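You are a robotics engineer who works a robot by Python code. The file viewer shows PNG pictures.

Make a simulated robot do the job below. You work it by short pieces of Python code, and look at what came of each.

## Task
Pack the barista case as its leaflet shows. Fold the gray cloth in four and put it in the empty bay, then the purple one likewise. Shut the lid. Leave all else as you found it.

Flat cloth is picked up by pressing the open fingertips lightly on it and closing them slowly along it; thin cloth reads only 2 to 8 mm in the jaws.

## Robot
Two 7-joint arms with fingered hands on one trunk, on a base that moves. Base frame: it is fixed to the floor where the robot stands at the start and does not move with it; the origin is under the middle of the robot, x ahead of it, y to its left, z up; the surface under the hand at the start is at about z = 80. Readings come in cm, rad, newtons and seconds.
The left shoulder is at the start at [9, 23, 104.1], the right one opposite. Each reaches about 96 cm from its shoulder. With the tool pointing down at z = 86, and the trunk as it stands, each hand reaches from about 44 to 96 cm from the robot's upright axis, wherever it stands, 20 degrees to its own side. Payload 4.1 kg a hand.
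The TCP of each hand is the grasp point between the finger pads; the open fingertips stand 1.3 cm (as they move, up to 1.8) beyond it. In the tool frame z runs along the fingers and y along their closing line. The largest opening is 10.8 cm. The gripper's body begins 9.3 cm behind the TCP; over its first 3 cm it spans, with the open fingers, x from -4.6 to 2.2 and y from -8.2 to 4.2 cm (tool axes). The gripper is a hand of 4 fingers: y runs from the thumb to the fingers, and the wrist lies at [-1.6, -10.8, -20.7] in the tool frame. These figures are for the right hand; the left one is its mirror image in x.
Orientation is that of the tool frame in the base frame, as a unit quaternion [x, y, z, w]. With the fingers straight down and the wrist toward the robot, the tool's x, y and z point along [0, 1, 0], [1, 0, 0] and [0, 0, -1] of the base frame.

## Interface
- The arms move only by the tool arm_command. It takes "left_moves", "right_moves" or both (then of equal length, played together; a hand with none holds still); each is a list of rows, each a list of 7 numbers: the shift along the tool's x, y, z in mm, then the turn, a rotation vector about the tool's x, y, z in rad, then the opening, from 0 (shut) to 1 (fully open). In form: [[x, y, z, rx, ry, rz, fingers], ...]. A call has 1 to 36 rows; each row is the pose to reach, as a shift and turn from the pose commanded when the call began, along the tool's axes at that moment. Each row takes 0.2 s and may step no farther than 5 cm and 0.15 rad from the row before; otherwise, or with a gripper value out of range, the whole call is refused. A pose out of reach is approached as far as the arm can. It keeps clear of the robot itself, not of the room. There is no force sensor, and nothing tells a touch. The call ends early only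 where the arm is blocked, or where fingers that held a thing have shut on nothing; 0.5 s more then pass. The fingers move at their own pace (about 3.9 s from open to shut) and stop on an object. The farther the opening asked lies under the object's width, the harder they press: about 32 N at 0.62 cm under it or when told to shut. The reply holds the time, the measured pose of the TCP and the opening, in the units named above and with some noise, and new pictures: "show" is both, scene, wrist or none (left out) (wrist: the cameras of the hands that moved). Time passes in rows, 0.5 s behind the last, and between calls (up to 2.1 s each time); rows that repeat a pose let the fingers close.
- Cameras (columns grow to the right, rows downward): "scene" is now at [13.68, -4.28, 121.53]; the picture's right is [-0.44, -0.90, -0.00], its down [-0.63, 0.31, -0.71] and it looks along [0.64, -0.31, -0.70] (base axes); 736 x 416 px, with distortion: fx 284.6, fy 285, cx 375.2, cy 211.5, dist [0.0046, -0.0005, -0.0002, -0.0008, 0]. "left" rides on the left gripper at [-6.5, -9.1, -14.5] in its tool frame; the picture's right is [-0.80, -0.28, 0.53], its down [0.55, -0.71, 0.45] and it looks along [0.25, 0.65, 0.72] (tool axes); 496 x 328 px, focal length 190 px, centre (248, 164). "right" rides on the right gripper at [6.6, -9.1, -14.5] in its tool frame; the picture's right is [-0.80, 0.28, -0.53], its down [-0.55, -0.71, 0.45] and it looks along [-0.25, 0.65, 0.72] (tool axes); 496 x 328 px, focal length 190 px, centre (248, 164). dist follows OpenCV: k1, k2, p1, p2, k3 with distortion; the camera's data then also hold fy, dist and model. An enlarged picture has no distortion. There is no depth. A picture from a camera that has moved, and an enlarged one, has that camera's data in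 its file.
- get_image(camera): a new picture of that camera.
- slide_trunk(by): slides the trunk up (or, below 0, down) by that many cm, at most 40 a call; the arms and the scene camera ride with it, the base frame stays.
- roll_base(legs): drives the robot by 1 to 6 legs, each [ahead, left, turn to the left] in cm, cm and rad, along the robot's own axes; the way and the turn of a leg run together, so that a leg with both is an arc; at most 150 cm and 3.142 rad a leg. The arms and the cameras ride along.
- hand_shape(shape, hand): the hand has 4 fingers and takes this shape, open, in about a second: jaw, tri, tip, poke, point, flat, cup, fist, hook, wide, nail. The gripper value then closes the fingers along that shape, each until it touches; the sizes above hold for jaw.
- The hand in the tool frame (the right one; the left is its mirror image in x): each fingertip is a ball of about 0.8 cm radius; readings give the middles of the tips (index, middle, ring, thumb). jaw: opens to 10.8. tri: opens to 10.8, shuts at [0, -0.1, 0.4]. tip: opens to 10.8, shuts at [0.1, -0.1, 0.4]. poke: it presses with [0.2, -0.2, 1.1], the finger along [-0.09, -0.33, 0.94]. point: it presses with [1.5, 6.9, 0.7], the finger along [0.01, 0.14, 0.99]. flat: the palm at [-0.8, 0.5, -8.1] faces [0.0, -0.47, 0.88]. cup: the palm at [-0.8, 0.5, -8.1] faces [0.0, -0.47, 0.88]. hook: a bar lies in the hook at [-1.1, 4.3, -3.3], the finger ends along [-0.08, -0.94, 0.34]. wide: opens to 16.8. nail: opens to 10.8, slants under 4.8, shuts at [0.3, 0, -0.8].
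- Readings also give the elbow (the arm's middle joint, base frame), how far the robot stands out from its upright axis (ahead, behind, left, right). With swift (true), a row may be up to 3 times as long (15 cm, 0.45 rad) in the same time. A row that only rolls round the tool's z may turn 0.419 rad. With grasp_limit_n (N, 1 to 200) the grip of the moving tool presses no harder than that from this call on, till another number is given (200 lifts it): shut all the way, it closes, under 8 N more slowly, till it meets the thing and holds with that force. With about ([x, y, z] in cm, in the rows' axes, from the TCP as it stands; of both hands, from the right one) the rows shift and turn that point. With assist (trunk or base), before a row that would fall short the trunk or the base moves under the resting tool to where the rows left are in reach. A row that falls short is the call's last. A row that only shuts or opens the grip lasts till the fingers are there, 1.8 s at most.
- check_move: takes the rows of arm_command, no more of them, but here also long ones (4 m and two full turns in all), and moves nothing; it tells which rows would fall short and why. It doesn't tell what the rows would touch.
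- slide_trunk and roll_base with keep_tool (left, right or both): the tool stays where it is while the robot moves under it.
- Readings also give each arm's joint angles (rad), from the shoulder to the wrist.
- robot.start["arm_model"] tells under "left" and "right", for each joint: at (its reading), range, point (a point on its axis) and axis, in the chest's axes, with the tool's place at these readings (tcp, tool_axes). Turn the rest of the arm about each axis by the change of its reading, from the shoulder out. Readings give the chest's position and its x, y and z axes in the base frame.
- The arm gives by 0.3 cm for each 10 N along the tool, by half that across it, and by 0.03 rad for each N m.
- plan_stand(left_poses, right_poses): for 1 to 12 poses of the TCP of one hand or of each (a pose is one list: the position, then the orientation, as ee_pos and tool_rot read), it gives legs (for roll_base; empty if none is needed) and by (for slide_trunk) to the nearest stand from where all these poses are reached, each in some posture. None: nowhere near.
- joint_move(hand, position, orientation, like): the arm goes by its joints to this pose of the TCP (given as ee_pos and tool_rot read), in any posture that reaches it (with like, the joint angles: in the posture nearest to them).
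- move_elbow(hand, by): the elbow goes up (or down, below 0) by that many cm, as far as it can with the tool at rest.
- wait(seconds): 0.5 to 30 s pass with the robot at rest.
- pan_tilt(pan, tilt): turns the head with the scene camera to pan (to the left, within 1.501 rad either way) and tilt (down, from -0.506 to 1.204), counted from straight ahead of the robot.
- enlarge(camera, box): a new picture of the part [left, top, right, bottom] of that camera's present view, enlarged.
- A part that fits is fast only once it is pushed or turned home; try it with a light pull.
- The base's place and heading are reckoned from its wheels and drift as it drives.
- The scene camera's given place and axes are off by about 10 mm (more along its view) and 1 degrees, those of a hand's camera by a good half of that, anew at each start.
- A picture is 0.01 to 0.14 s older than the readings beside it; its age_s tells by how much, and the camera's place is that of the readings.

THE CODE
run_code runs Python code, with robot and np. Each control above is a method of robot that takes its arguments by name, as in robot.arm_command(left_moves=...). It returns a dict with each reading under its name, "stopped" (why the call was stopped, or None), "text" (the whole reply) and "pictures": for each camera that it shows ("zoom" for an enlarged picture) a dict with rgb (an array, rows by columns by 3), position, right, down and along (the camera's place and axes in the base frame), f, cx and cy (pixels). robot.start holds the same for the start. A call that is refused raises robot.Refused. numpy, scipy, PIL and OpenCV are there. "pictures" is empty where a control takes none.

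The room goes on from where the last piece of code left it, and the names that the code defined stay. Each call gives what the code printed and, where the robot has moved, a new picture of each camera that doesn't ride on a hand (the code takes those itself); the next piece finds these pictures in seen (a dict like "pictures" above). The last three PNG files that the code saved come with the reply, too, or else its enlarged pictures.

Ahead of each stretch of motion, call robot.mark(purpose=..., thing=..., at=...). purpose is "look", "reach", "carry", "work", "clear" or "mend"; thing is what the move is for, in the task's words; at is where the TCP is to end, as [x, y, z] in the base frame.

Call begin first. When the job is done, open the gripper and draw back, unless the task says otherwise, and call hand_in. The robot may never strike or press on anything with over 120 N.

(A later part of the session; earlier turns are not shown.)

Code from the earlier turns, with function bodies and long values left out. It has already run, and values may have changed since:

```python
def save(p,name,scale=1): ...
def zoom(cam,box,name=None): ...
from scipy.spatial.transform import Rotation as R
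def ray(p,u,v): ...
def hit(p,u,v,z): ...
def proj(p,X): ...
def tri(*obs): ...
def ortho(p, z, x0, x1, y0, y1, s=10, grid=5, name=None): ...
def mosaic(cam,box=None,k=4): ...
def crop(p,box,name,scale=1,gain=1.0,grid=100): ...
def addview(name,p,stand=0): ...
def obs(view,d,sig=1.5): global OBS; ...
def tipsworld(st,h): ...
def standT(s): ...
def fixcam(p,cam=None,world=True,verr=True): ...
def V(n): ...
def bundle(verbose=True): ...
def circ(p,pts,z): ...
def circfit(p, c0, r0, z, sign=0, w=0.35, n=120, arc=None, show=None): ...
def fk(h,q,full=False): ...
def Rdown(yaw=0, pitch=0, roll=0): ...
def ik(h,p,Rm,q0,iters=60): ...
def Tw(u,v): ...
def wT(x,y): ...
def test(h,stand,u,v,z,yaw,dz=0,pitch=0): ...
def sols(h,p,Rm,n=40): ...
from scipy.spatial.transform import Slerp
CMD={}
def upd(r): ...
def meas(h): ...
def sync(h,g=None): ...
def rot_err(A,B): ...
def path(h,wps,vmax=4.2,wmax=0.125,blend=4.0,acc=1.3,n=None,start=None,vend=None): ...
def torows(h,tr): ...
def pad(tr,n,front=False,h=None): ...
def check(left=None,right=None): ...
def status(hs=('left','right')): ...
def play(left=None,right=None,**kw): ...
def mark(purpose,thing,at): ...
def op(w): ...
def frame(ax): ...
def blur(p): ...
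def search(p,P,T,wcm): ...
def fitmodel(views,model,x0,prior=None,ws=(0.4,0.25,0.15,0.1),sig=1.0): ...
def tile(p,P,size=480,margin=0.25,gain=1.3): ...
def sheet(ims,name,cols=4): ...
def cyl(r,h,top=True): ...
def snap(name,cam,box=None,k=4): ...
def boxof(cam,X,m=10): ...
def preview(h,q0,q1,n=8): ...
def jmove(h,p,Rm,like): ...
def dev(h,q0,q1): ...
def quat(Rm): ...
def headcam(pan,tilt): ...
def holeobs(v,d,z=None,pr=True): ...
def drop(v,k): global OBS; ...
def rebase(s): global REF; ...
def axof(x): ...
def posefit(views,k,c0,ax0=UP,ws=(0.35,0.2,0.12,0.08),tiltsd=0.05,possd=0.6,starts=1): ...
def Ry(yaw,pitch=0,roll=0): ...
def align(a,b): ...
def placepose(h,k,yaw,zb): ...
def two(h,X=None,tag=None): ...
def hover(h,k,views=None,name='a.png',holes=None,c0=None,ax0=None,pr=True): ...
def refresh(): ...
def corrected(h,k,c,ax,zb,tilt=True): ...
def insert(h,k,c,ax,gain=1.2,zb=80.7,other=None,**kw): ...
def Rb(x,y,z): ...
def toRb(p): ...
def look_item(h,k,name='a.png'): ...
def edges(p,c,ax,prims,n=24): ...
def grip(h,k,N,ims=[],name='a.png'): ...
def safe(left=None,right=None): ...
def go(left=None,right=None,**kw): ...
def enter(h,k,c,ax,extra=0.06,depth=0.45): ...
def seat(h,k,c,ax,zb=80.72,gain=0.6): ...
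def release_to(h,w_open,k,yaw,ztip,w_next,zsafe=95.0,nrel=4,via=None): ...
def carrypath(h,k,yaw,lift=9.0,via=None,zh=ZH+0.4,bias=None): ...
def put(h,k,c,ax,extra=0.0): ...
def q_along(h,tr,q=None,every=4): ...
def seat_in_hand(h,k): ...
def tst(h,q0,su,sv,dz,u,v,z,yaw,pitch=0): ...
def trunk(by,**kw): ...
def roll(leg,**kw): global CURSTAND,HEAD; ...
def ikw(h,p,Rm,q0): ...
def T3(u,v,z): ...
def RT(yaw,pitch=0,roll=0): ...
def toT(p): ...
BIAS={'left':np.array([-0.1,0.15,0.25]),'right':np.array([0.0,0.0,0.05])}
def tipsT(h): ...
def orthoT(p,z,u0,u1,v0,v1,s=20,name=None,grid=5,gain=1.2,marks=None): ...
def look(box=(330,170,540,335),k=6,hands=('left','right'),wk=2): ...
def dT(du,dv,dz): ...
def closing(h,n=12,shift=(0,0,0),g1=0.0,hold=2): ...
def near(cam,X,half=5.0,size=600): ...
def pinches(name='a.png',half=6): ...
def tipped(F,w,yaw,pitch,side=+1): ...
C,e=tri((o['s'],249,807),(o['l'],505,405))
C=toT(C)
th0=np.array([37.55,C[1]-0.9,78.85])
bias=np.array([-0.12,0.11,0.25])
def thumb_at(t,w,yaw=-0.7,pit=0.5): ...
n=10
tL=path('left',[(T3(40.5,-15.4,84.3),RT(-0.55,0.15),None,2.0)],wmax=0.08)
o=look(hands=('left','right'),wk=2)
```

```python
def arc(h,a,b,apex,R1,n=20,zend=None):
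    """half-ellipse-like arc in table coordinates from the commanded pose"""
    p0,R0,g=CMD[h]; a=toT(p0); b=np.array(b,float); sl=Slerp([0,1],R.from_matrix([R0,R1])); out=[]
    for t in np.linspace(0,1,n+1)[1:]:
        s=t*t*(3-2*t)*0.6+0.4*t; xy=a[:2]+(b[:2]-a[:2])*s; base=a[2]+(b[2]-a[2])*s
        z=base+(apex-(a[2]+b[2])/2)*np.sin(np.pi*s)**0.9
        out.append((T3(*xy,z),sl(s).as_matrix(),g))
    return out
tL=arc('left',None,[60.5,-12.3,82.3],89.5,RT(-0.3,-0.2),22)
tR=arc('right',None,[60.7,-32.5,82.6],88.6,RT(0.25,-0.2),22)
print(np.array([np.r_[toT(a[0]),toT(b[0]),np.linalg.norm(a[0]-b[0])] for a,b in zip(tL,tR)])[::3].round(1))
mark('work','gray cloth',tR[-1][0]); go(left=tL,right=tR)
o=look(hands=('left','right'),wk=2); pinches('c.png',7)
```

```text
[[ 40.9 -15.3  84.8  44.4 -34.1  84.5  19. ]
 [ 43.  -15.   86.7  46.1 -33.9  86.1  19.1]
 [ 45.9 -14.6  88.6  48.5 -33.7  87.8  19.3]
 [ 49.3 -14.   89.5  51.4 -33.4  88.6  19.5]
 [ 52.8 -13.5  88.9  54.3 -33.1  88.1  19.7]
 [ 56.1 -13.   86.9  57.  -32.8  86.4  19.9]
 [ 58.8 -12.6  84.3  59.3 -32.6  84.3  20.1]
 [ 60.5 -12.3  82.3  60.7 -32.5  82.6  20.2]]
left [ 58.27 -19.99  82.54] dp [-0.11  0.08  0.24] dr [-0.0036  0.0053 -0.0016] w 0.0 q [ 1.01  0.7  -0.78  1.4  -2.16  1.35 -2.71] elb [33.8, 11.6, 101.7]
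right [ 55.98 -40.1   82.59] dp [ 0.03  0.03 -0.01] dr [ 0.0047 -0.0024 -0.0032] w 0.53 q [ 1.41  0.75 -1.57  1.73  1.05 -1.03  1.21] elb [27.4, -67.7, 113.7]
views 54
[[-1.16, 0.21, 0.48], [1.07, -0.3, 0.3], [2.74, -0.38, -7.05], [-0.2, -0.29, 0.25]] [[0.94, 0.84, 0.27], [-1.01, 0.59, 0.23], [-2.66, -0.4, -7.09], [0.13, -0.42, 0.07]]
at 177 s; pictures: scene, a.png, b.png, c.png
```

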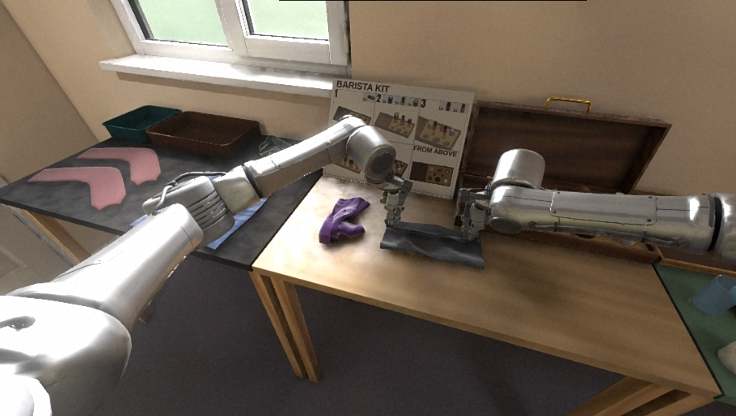

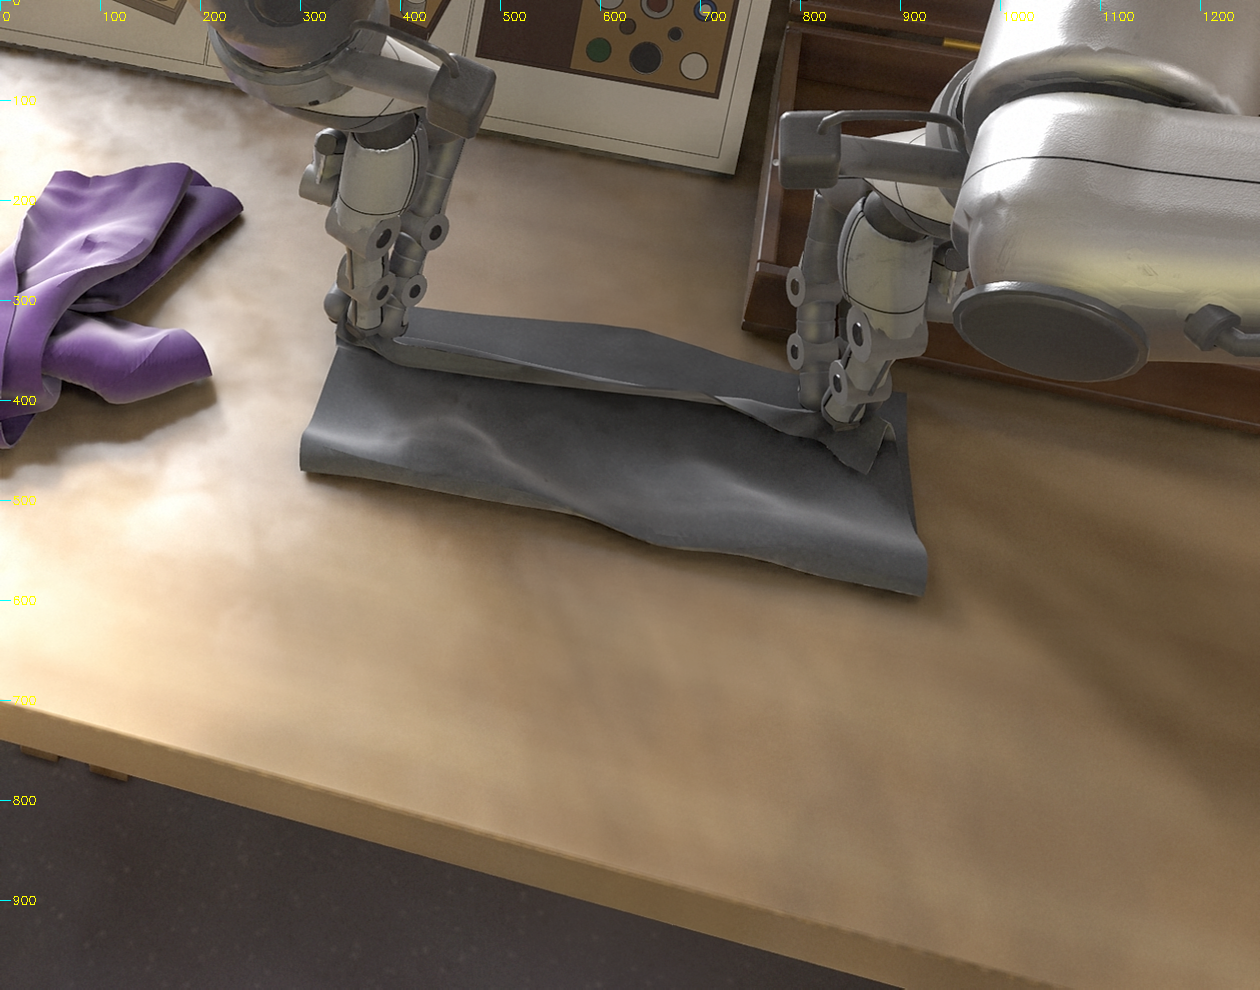

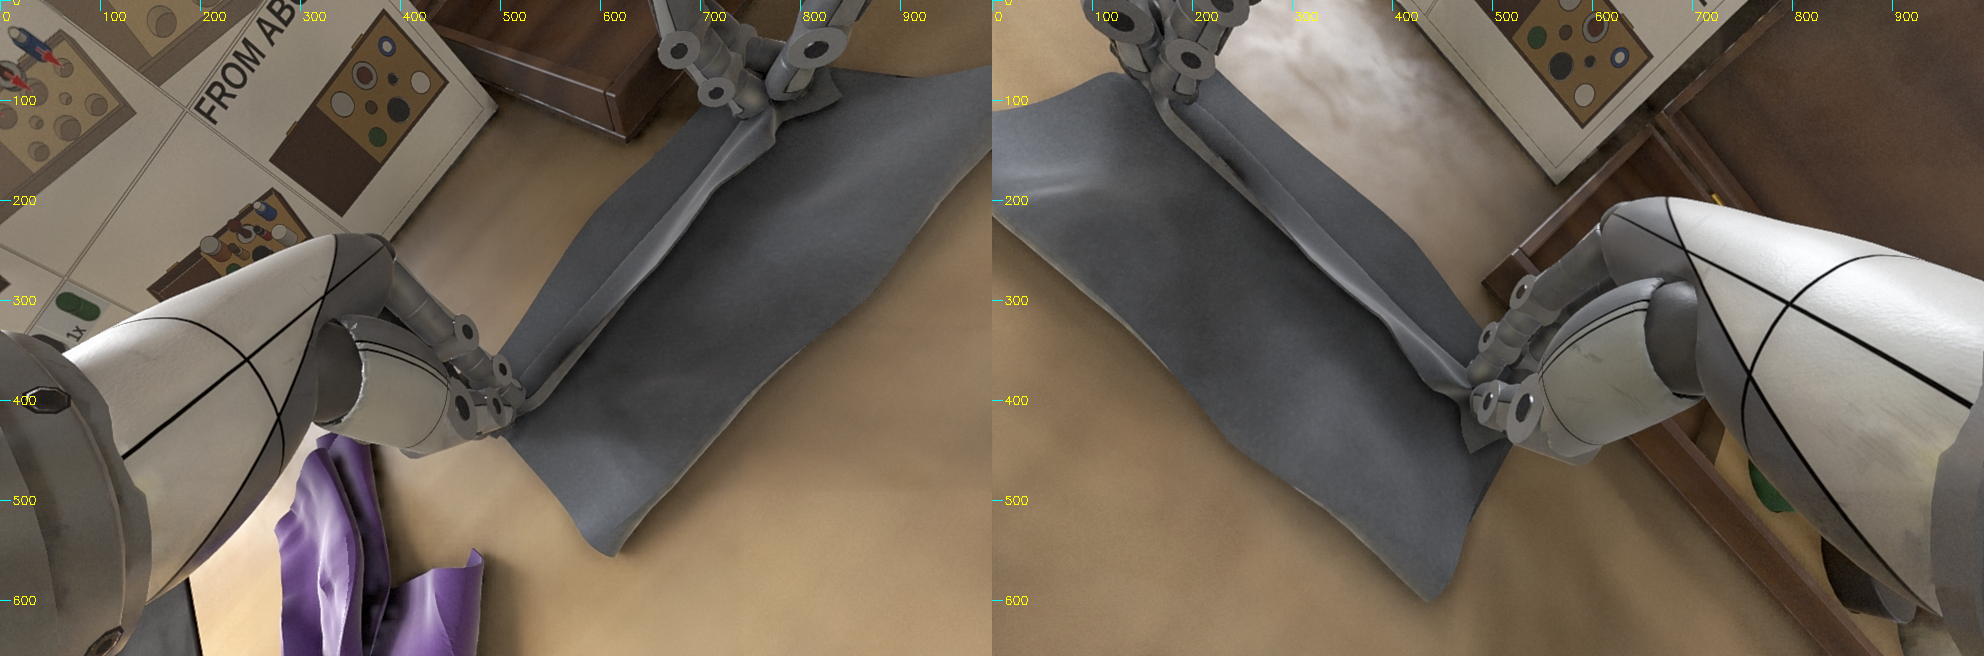

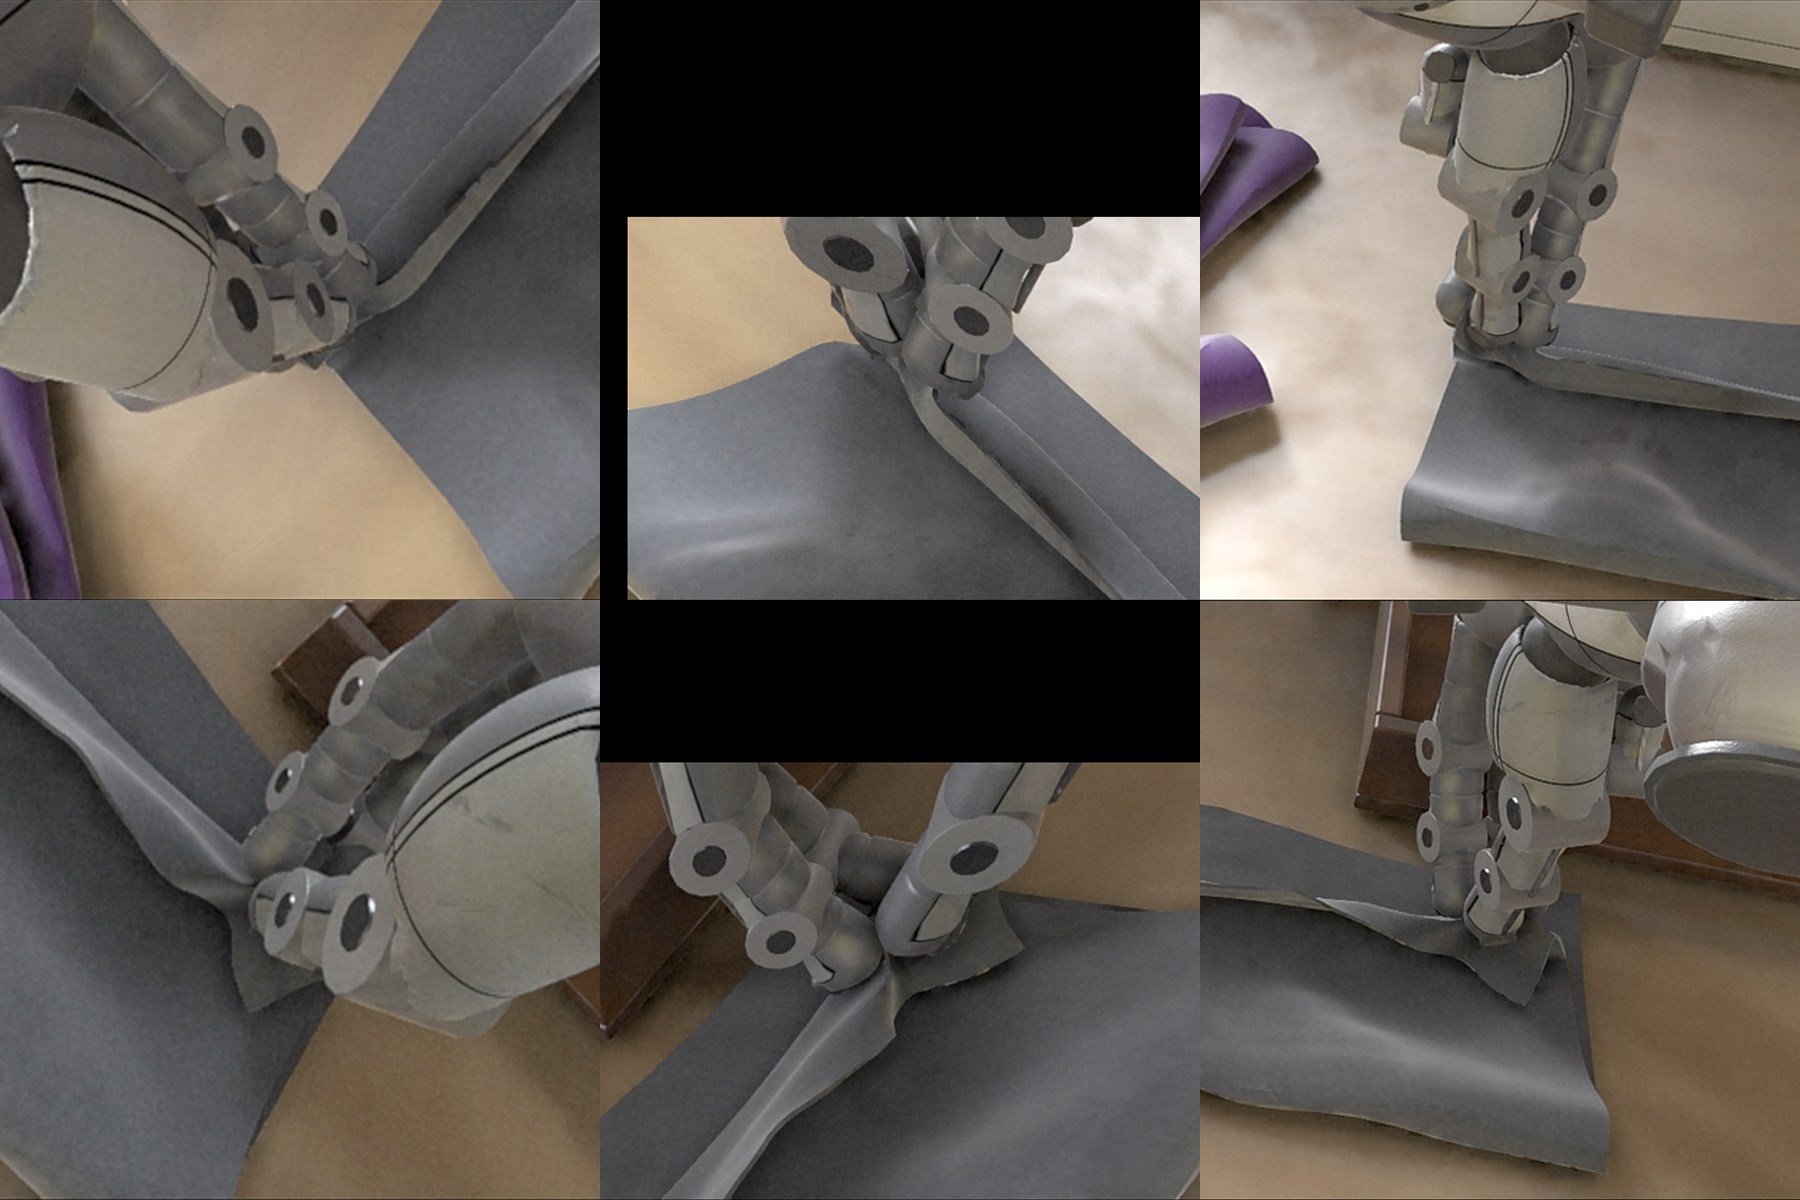

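```python
print('loop left',toT(tri((o['s'],301,468),(o['l'],612,556))[0]),'loop right',toT(tri((o['s'],925,594),(o['r'],440,601))[0]))
print('far right',toT(hit(o['s'],906,393,80.3)),'tail',toT(tri((o['s'],867,472),(o['r'],478,453),(o['l'],839,101))[0]))
sheet([orthoT(o['s'],81,44,68,-40,-8,19),orthoT(o['l'],81,44,68,-40,-8,19),orthoT(o['r'],81,44,68,-40,-8,19)],'c.png',3)
```

```text
loop left [ 52.31251691 -11.49528488  80.4       ] loop right [ 53.08962064 -36.22468054  80.55      ]
far right [ 64.15679444 -35.29282272  80.3       ] tail [ 58.55153528 -33.73215403  80.6       ]
at 177 s; pictures: c.png
```

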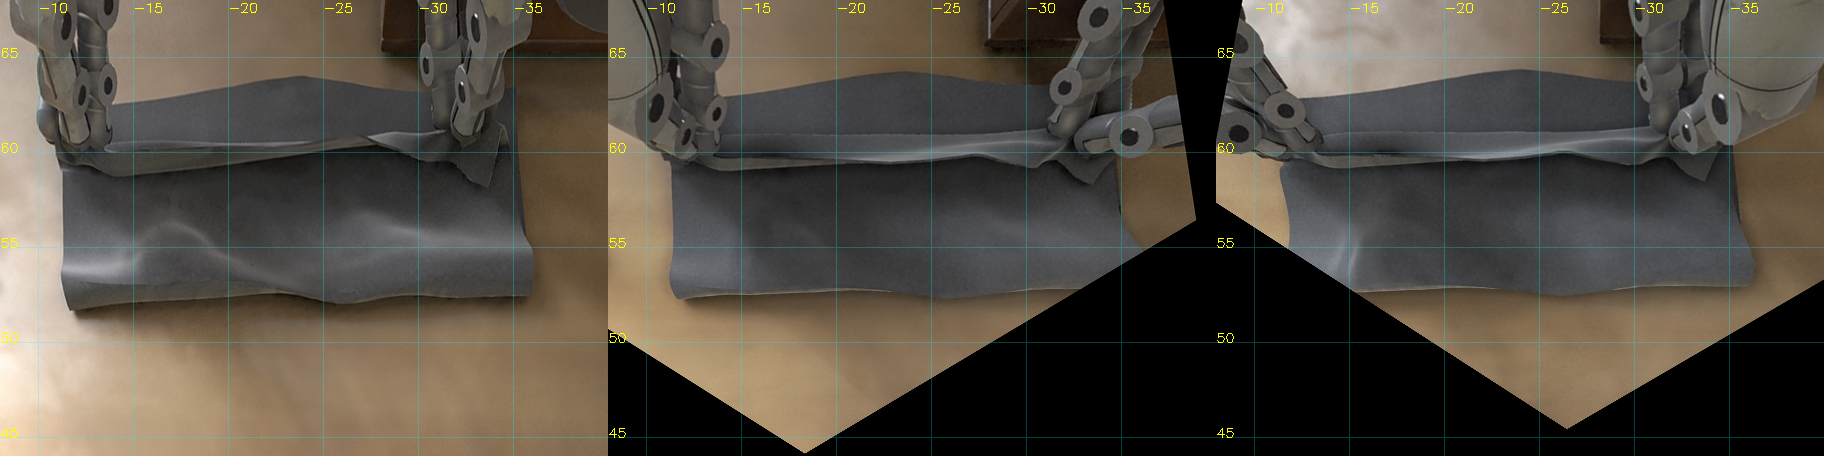

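```python
tL=arc('left',None,[58.4,-12.3,82.3],84.6,CMD['left'][1],7)
tR=arc('right',None,[59.4,-32.7,82.5],84.4,CMD['right'][1],7)
mark('work','gray cloth',tR[-1][0]); go(left=tL,right=tR)
o=look(hands=('left','right'),wk=2)
sheet([orthoT(o['s'],80.4,44,68,-40,-8,19),orthoT(o['l'],80.4,44,68,-40,-8,19),orthoT(o['r'],80.4,44,68,-40,-8,19)],'c.png',3)
```

```text
left [ 56.22 -19.69  82.51] dp [-0.08  0.11  0.21] dr [-0.      0.0031 -0.0048] w 0.0 q [ 0.99  0.72 -0.78  1.49 -2.17  1.37 -2.66] elb [33.2, 12.7, 101.3]
right [ 54.65 -40.15  82.48] dp [ 0.01  0.01 -0.02] dr [ 0.0022 -0.0055 -0.0015] w 0.0 q [ 1.4   0.78 -1.57  1.78  1.03 -1.05  1.24] elb [26.9, -68.5, 113.5]
views 55
at 179 s; pictures: scene, a.png, b.png, c.png
```

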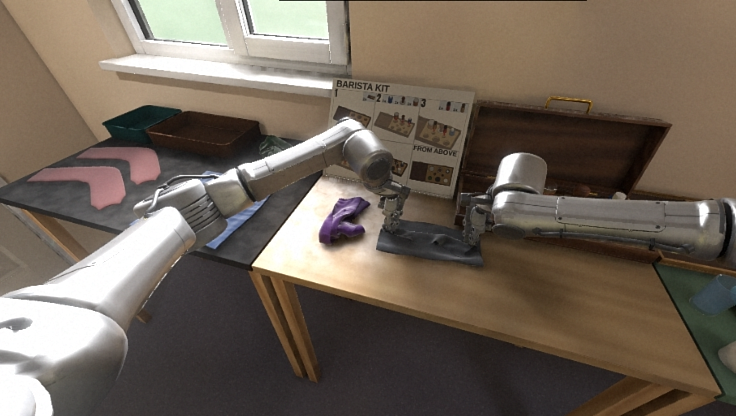

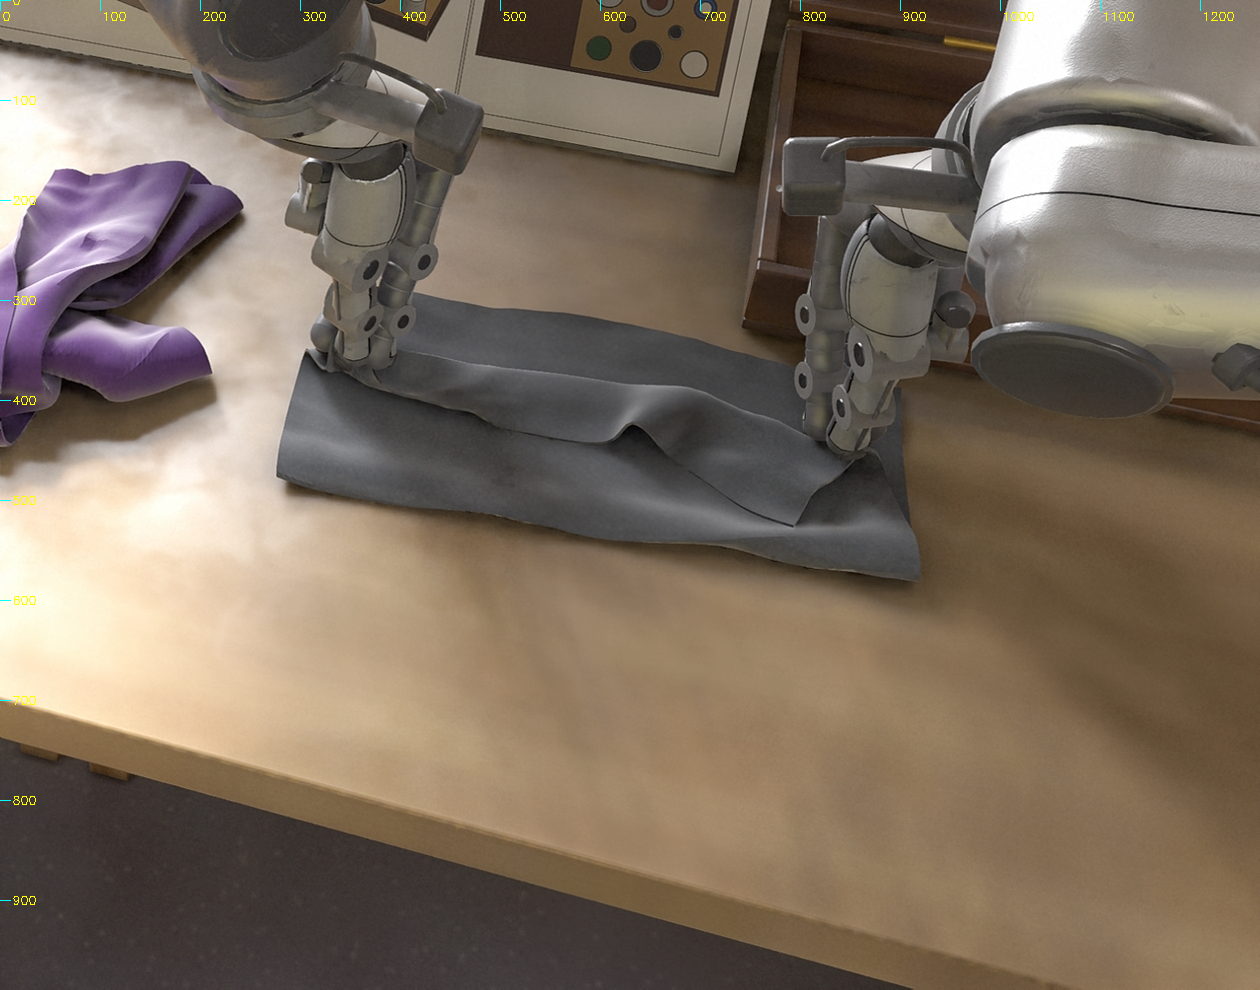

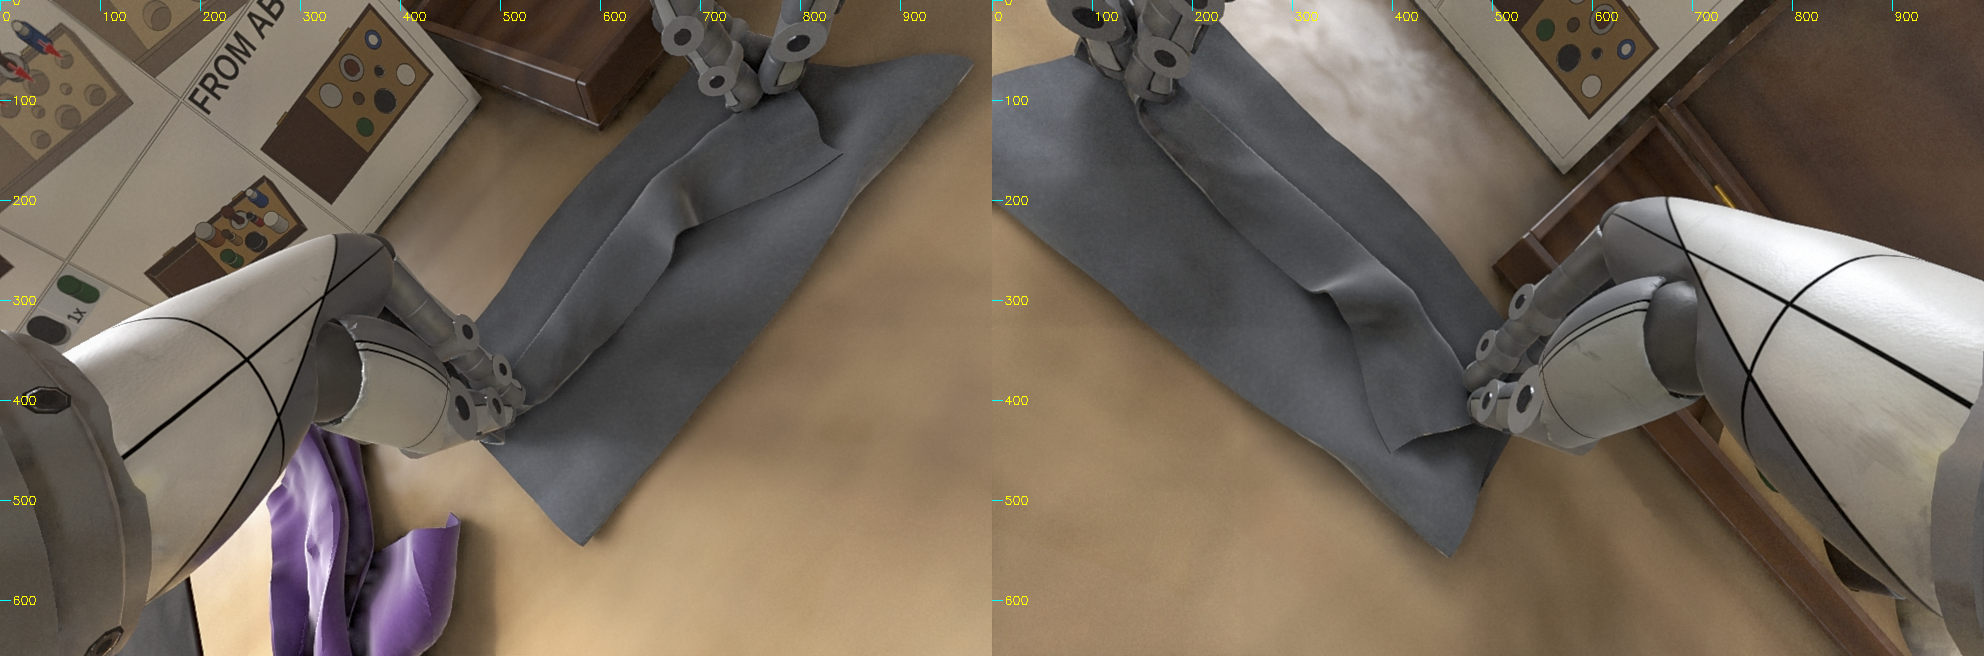

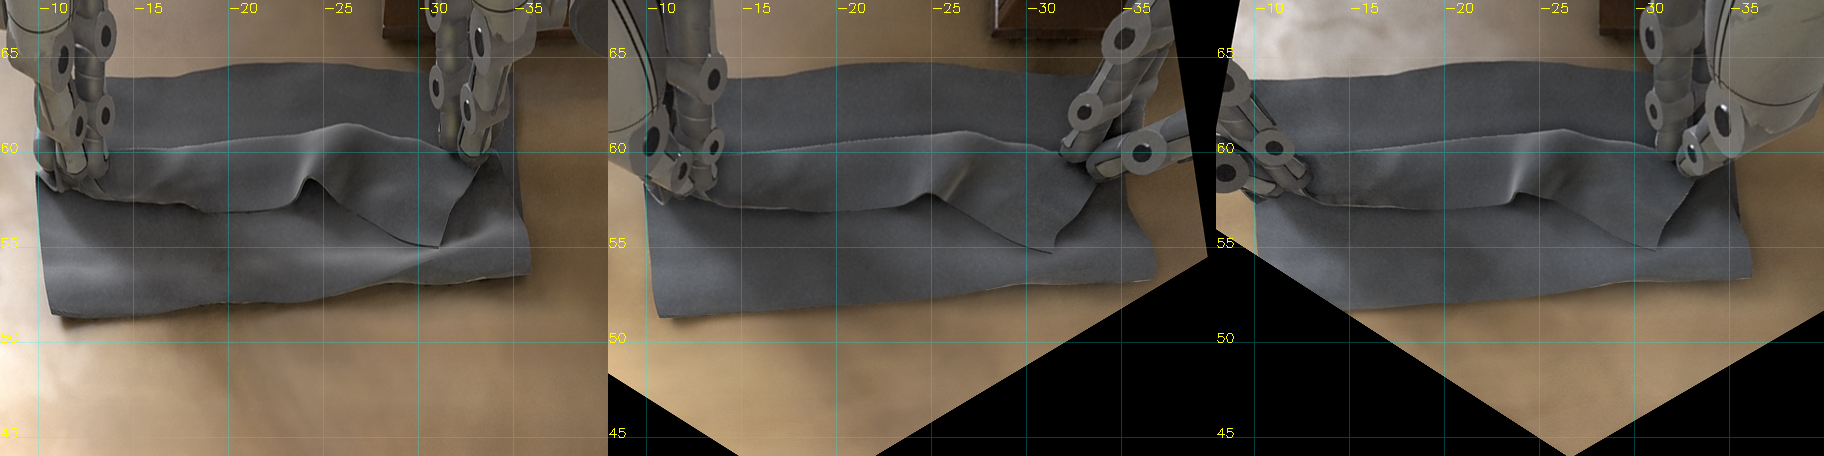

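```python
status()
o=look()
import inspect
```

```text
left [ 56.22 -19.69  82.51] dp [-0.08  0.11  0.21] dr [-0.      0.0031 -0.0048] w 0.0 q [ 0.99  0.72 -0.78  1.49 -2.17  1.37 -2.66] elb [33.2, 12.7, 101.3]
right [ 54.65 -40.15  82.48] dp [ 0.01  0.01 -0.02] dr [ 0.0022 -0.0055 -0.0015] w 0.0 q [ 1.4   0.78 -1.57  1.78  1.03 -1.05  1.24] elb [26.9, -68.5, 113.5]
views 56
at 179 s; pictures: a.png, b.png
```

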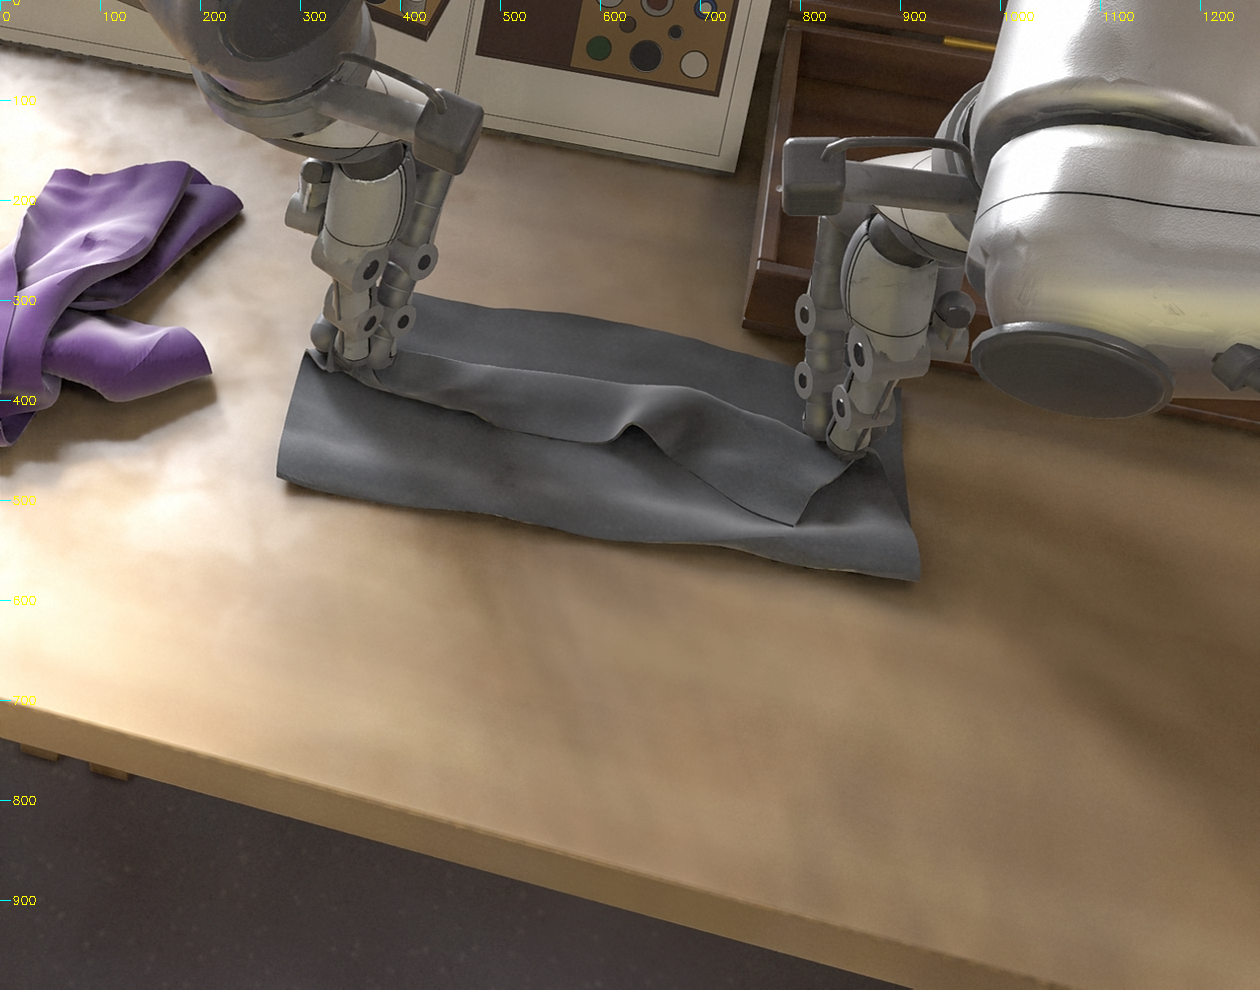

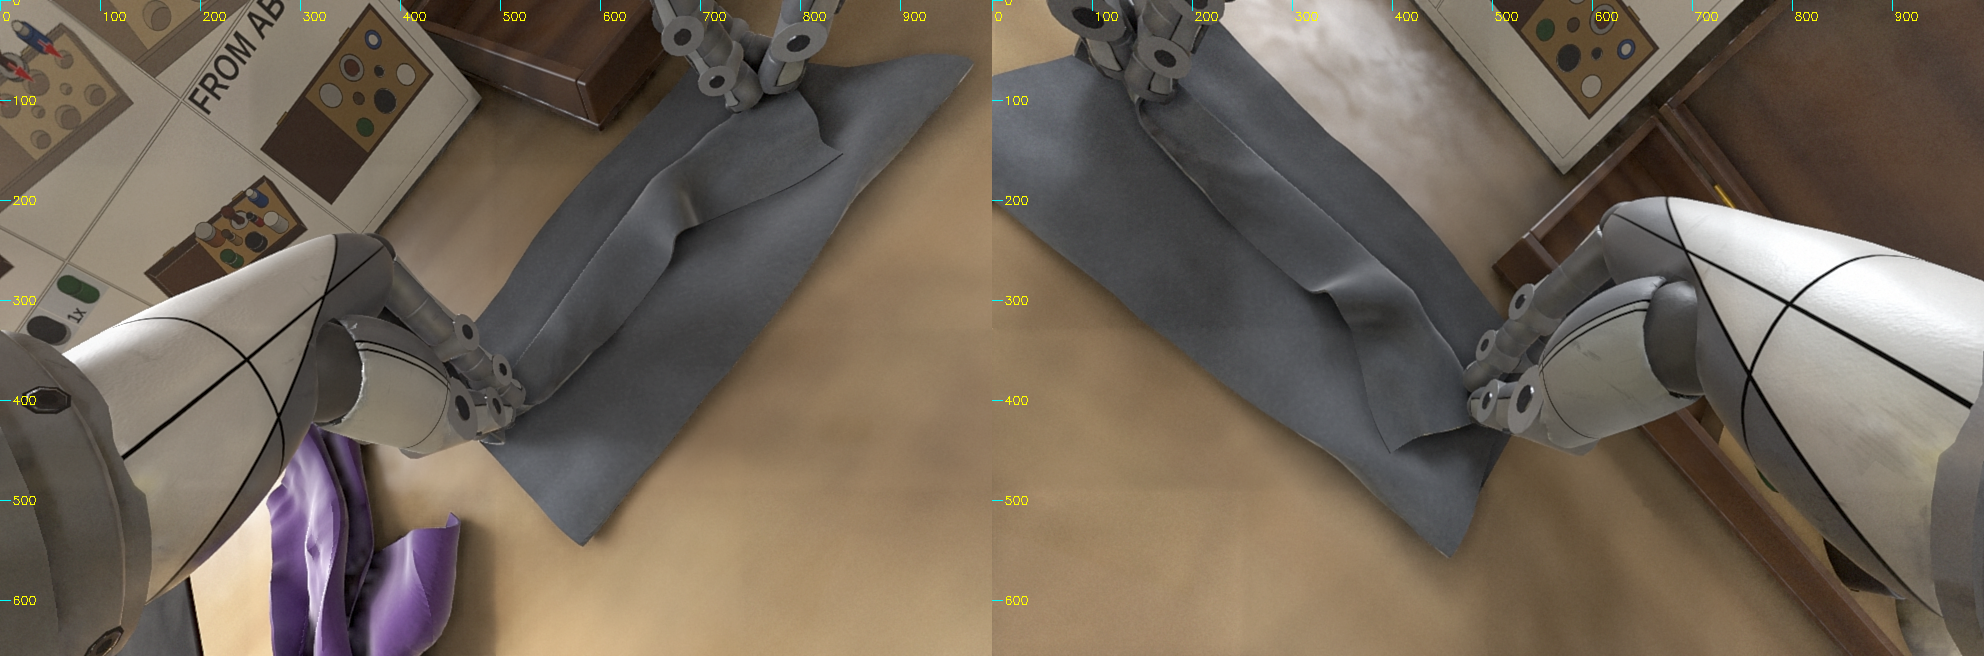

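```python
X=T3(57,-29,81)
sheet([near('left',X,8),near('right',X,8),near('scene',X,9),near('left',T3(58.3,-12.2,81.5),5),near('right',T3(58.3,-12.2,81.5),5),near('scene',T3(58.3,-12.2,81.5),6)],'a.png',3)
ims=[orthoT(o[k],81.0,48,68,-40,-6,s=28,grid=2) for k in 'slr']
sheet(ims,'b.png',2)
print(tipsT('left'),tipsT('right'))
```

```text
[[ 58.06 -13.34  82.  ]
 [ 58.29 -11.07  82.28]
 [ 57.93 -12.29  82.32]] [[ 59.65 -31.64  81.89]
 [ 59.99 -33.57  82.15]
 [ 58.98 -32.66  82.34]]
at 179 s; pictures: a.png, b.png
```

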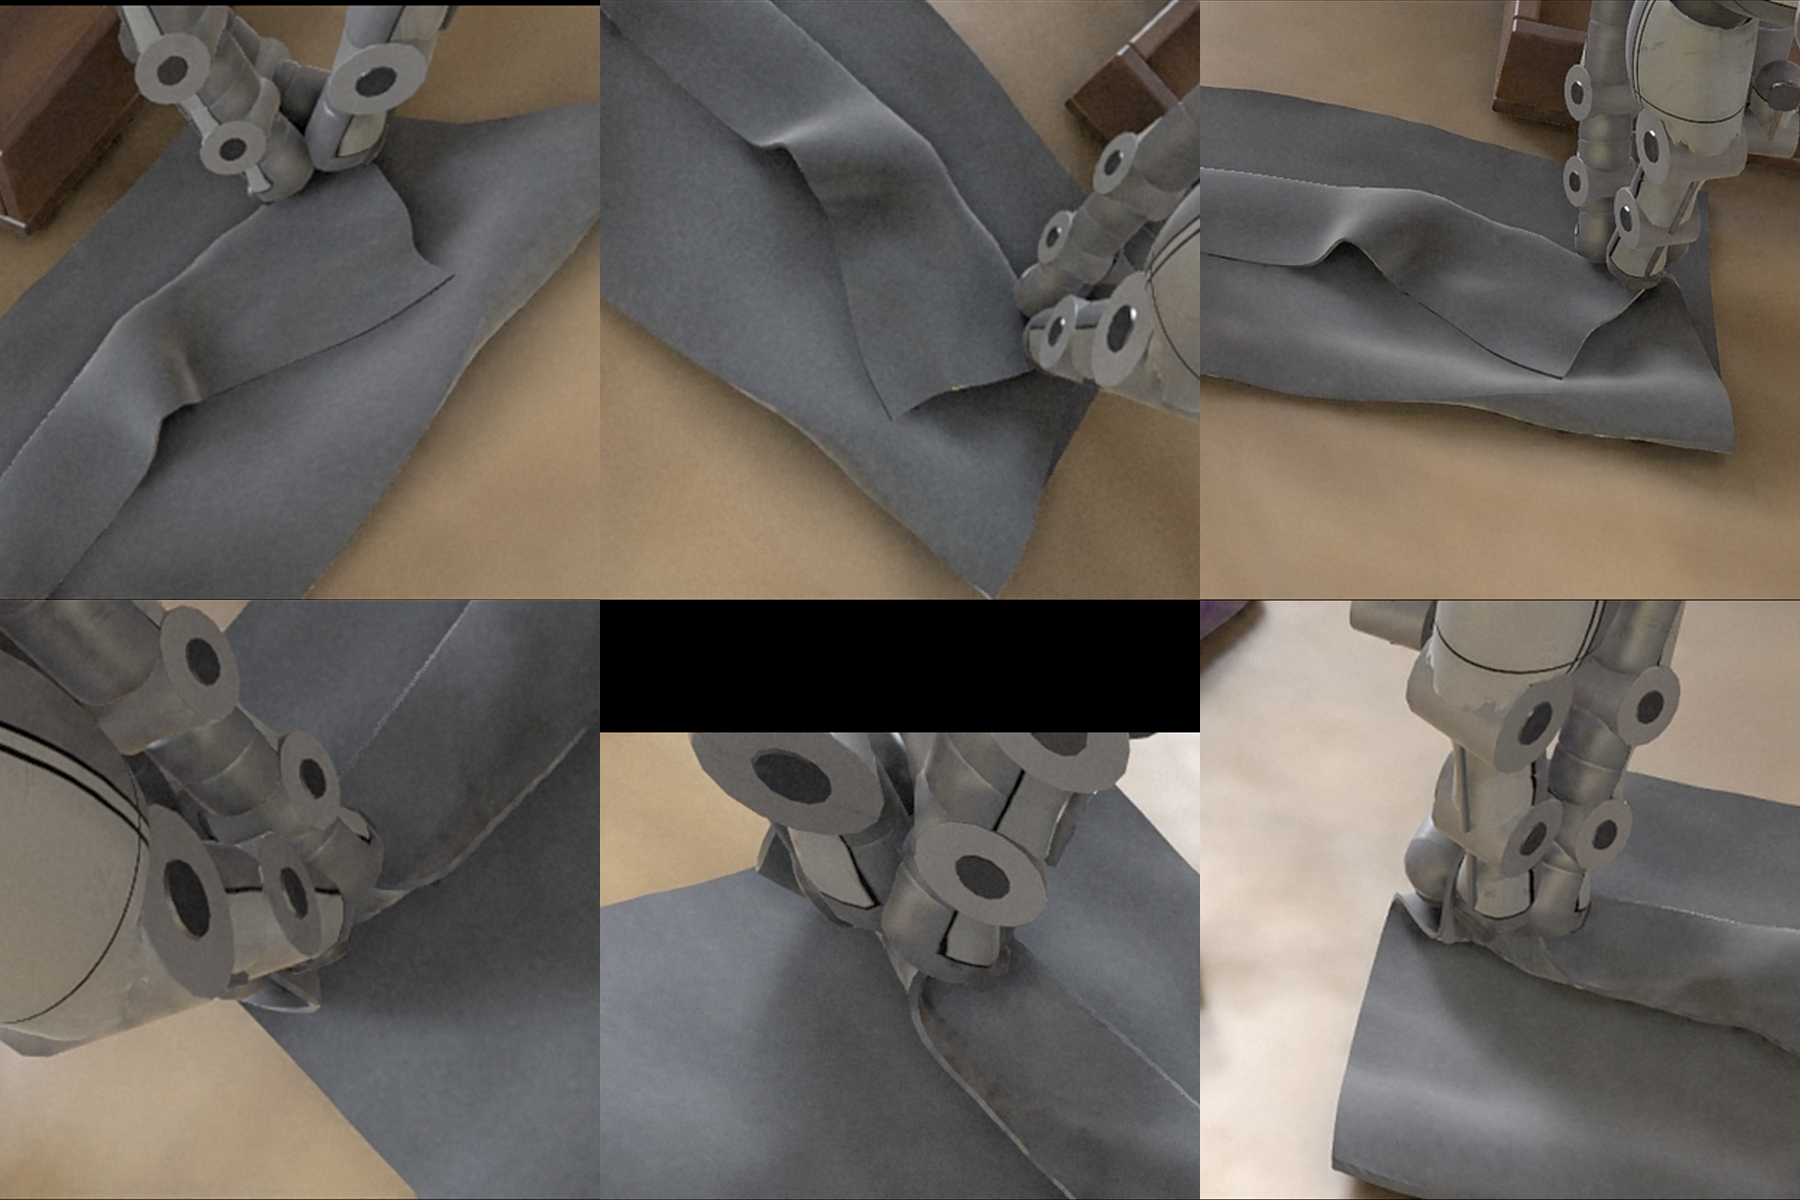

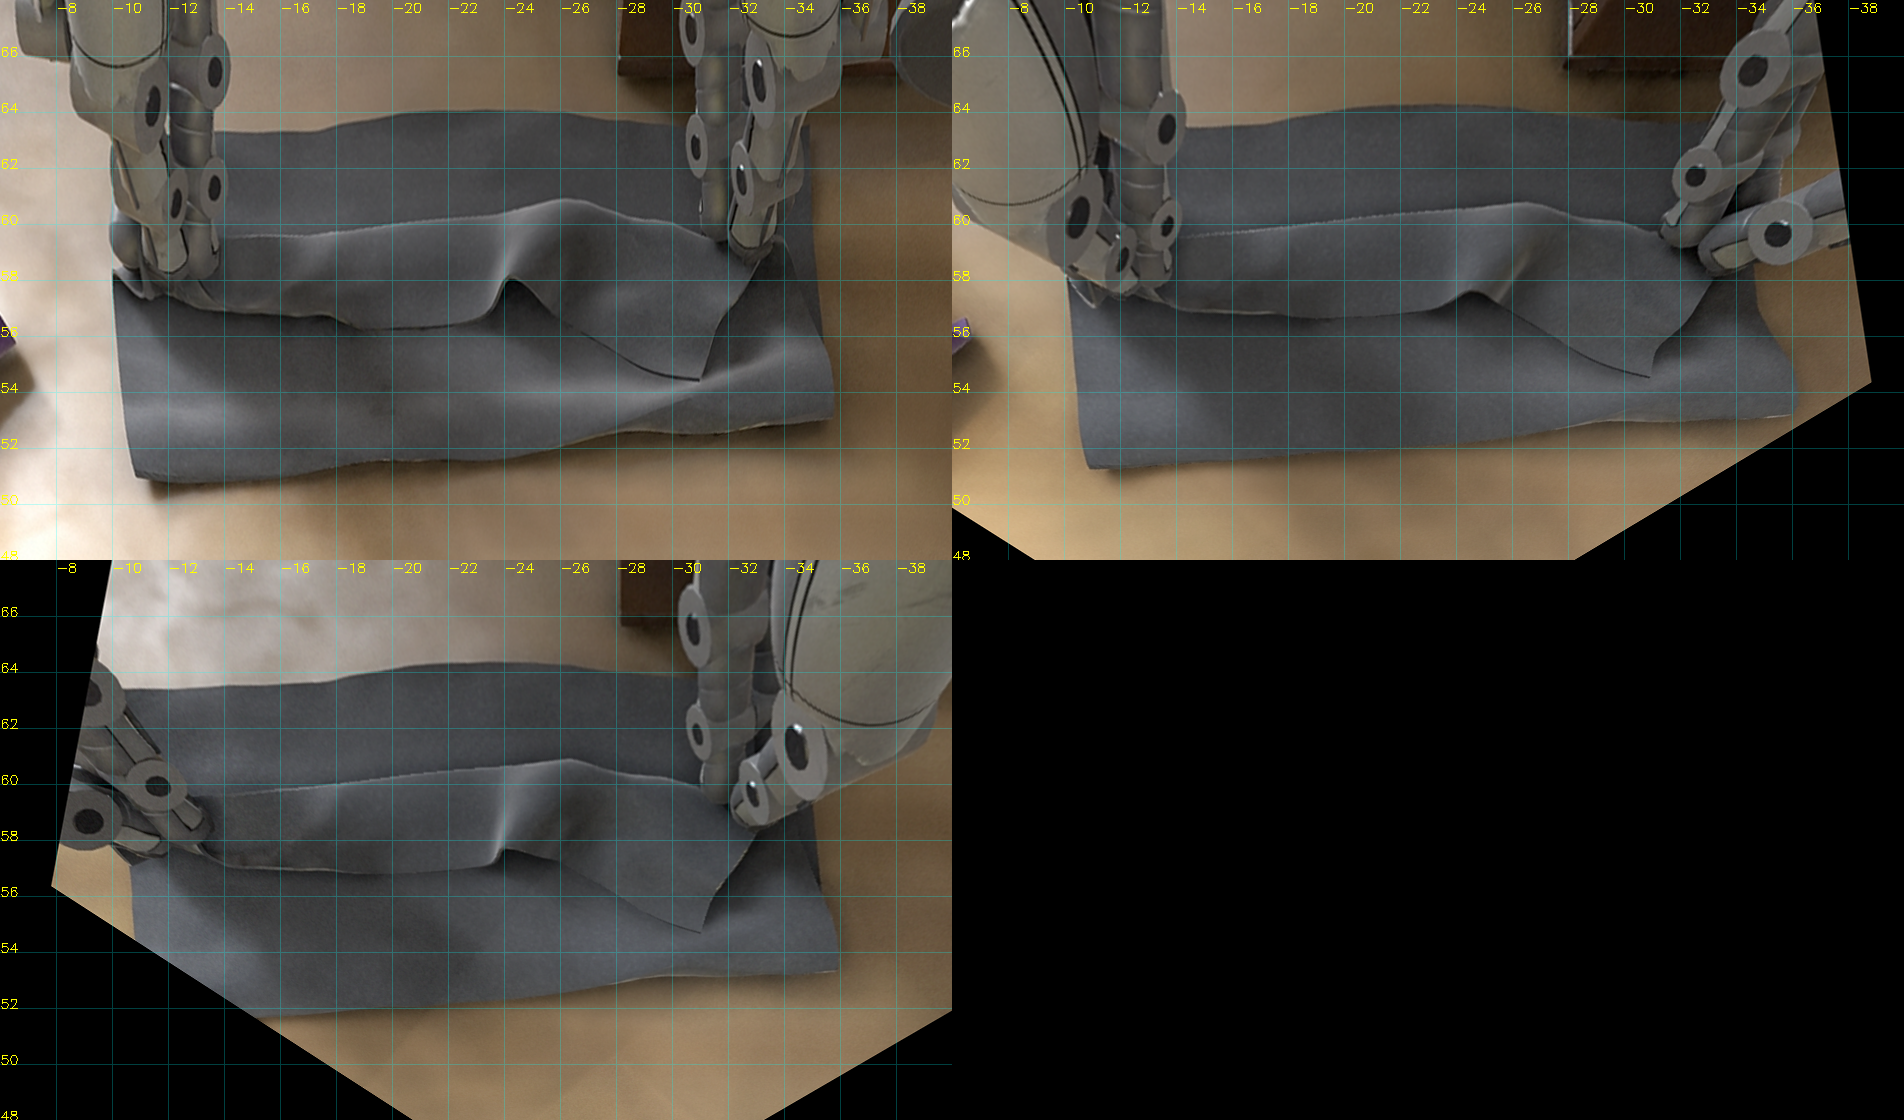

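```python
def two(Tn,Fn,yaw=None,h='right'):
    """pose from thumb tip centre Tn and fingers' centre Fn (table coords); returns (pos,R,grip)"""
    Tn=np.array(Tn,float);Fn=np.array(Fn,float); d=Fn-Tn; L=np.hypot(d[0],d[1]); w=L-1.6
    if yaw is None: yaw=np.arctan2(d[1],d[0])
    zt=0.3-0.1*w/10.8; pitch=np.arctan2(d[2]+(0.4-zt),L)
    Rm=RT(yaw,pitch); p=T3(*Fn)-Rm@np.array([0,w/2+0.8,0.4])-BIAS[h]
    return (p,Rm,op(w))
print(BIAS)
d=np.array([np.cos(-0.2),np.sin(-0.2),0])
F0=np.array([56.5,-28.9,81.42]); T0=F0-2.9*d; T0[2]=81.15
p0,R0,g0=two(T0,F0)
print(toT(p0),g0)
up=np.array([0,0,1.])
tr=path('right',[(CMD['right'][0]+up*1.8,None,0.06),(p0+up*2.0,R0,g0),(p0,R0,g0,1.0)],vmax=2.0,blend=1.5)
n0=len(tr)
N=21
for t in np.linspace(0,1,N+1)[1:]:
    Tn=T0-d*1.0*t; Fn=Tn+d*(2.9+8.3*t); Fn[2]=81.42-0.1*t
    tr.append(two(Tn,Fn))
pl=CMD['left'][0]
tl=[tuple(CMD['left'])]*n0+[(pl+(T3(61.5,-11.9,82.6)-BIAS['left']-pl)*t,CMD['left'][1],0.0) for t in np.linspace(0,1,N+1)[1:]]
print(len(tr),toT(tr[-1][0]))
mark('mend','gray cloth',tr[-1][0])
k=n0+10
safe(tl,tr)
play(left=tl[:k],right=tr[:k])
REST=(tl[k:],tr[k:])
print(tipsT('right'))
o=look()
```

```text
{'left': array([-0.1 ,  0.15,  0.25]), 'right': array([0.  , 0.  , 0.05])}
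[ 55.03987454 -28.60401792  81.57719135] 0.12037037037037039
30 [ 58.15637321 -29.23576347  81.49044241]
left [ 57.78 -19.68  82.52] dp [-0.06  0.2   0.2 ] dr [-0.0028  0.0037 -0.0045] w 0.0 q [ 1.    0.71 -0.78  1.43 -2.16  1.35 -2.7 ] elb [33.7, 12.0, 101.5]
right [ 52.35 -35.98  81.58] dp [0.06 0.04 0.04] dr [-0.0052  0.0005 -0.0022] w 5.21 q [ 1.33  0.64 -1.6   1.92  0.62 -1.47  1.94] elb [28.5, -64.8, 109.1]
[[ 60.12 -28.44  81.22]
 [ 59.78 -30.39  81.4 ]
 [ 53.09 -28.51  81.13]]
views 57
at 183 s; pictures: scene, a.png, b.png
```

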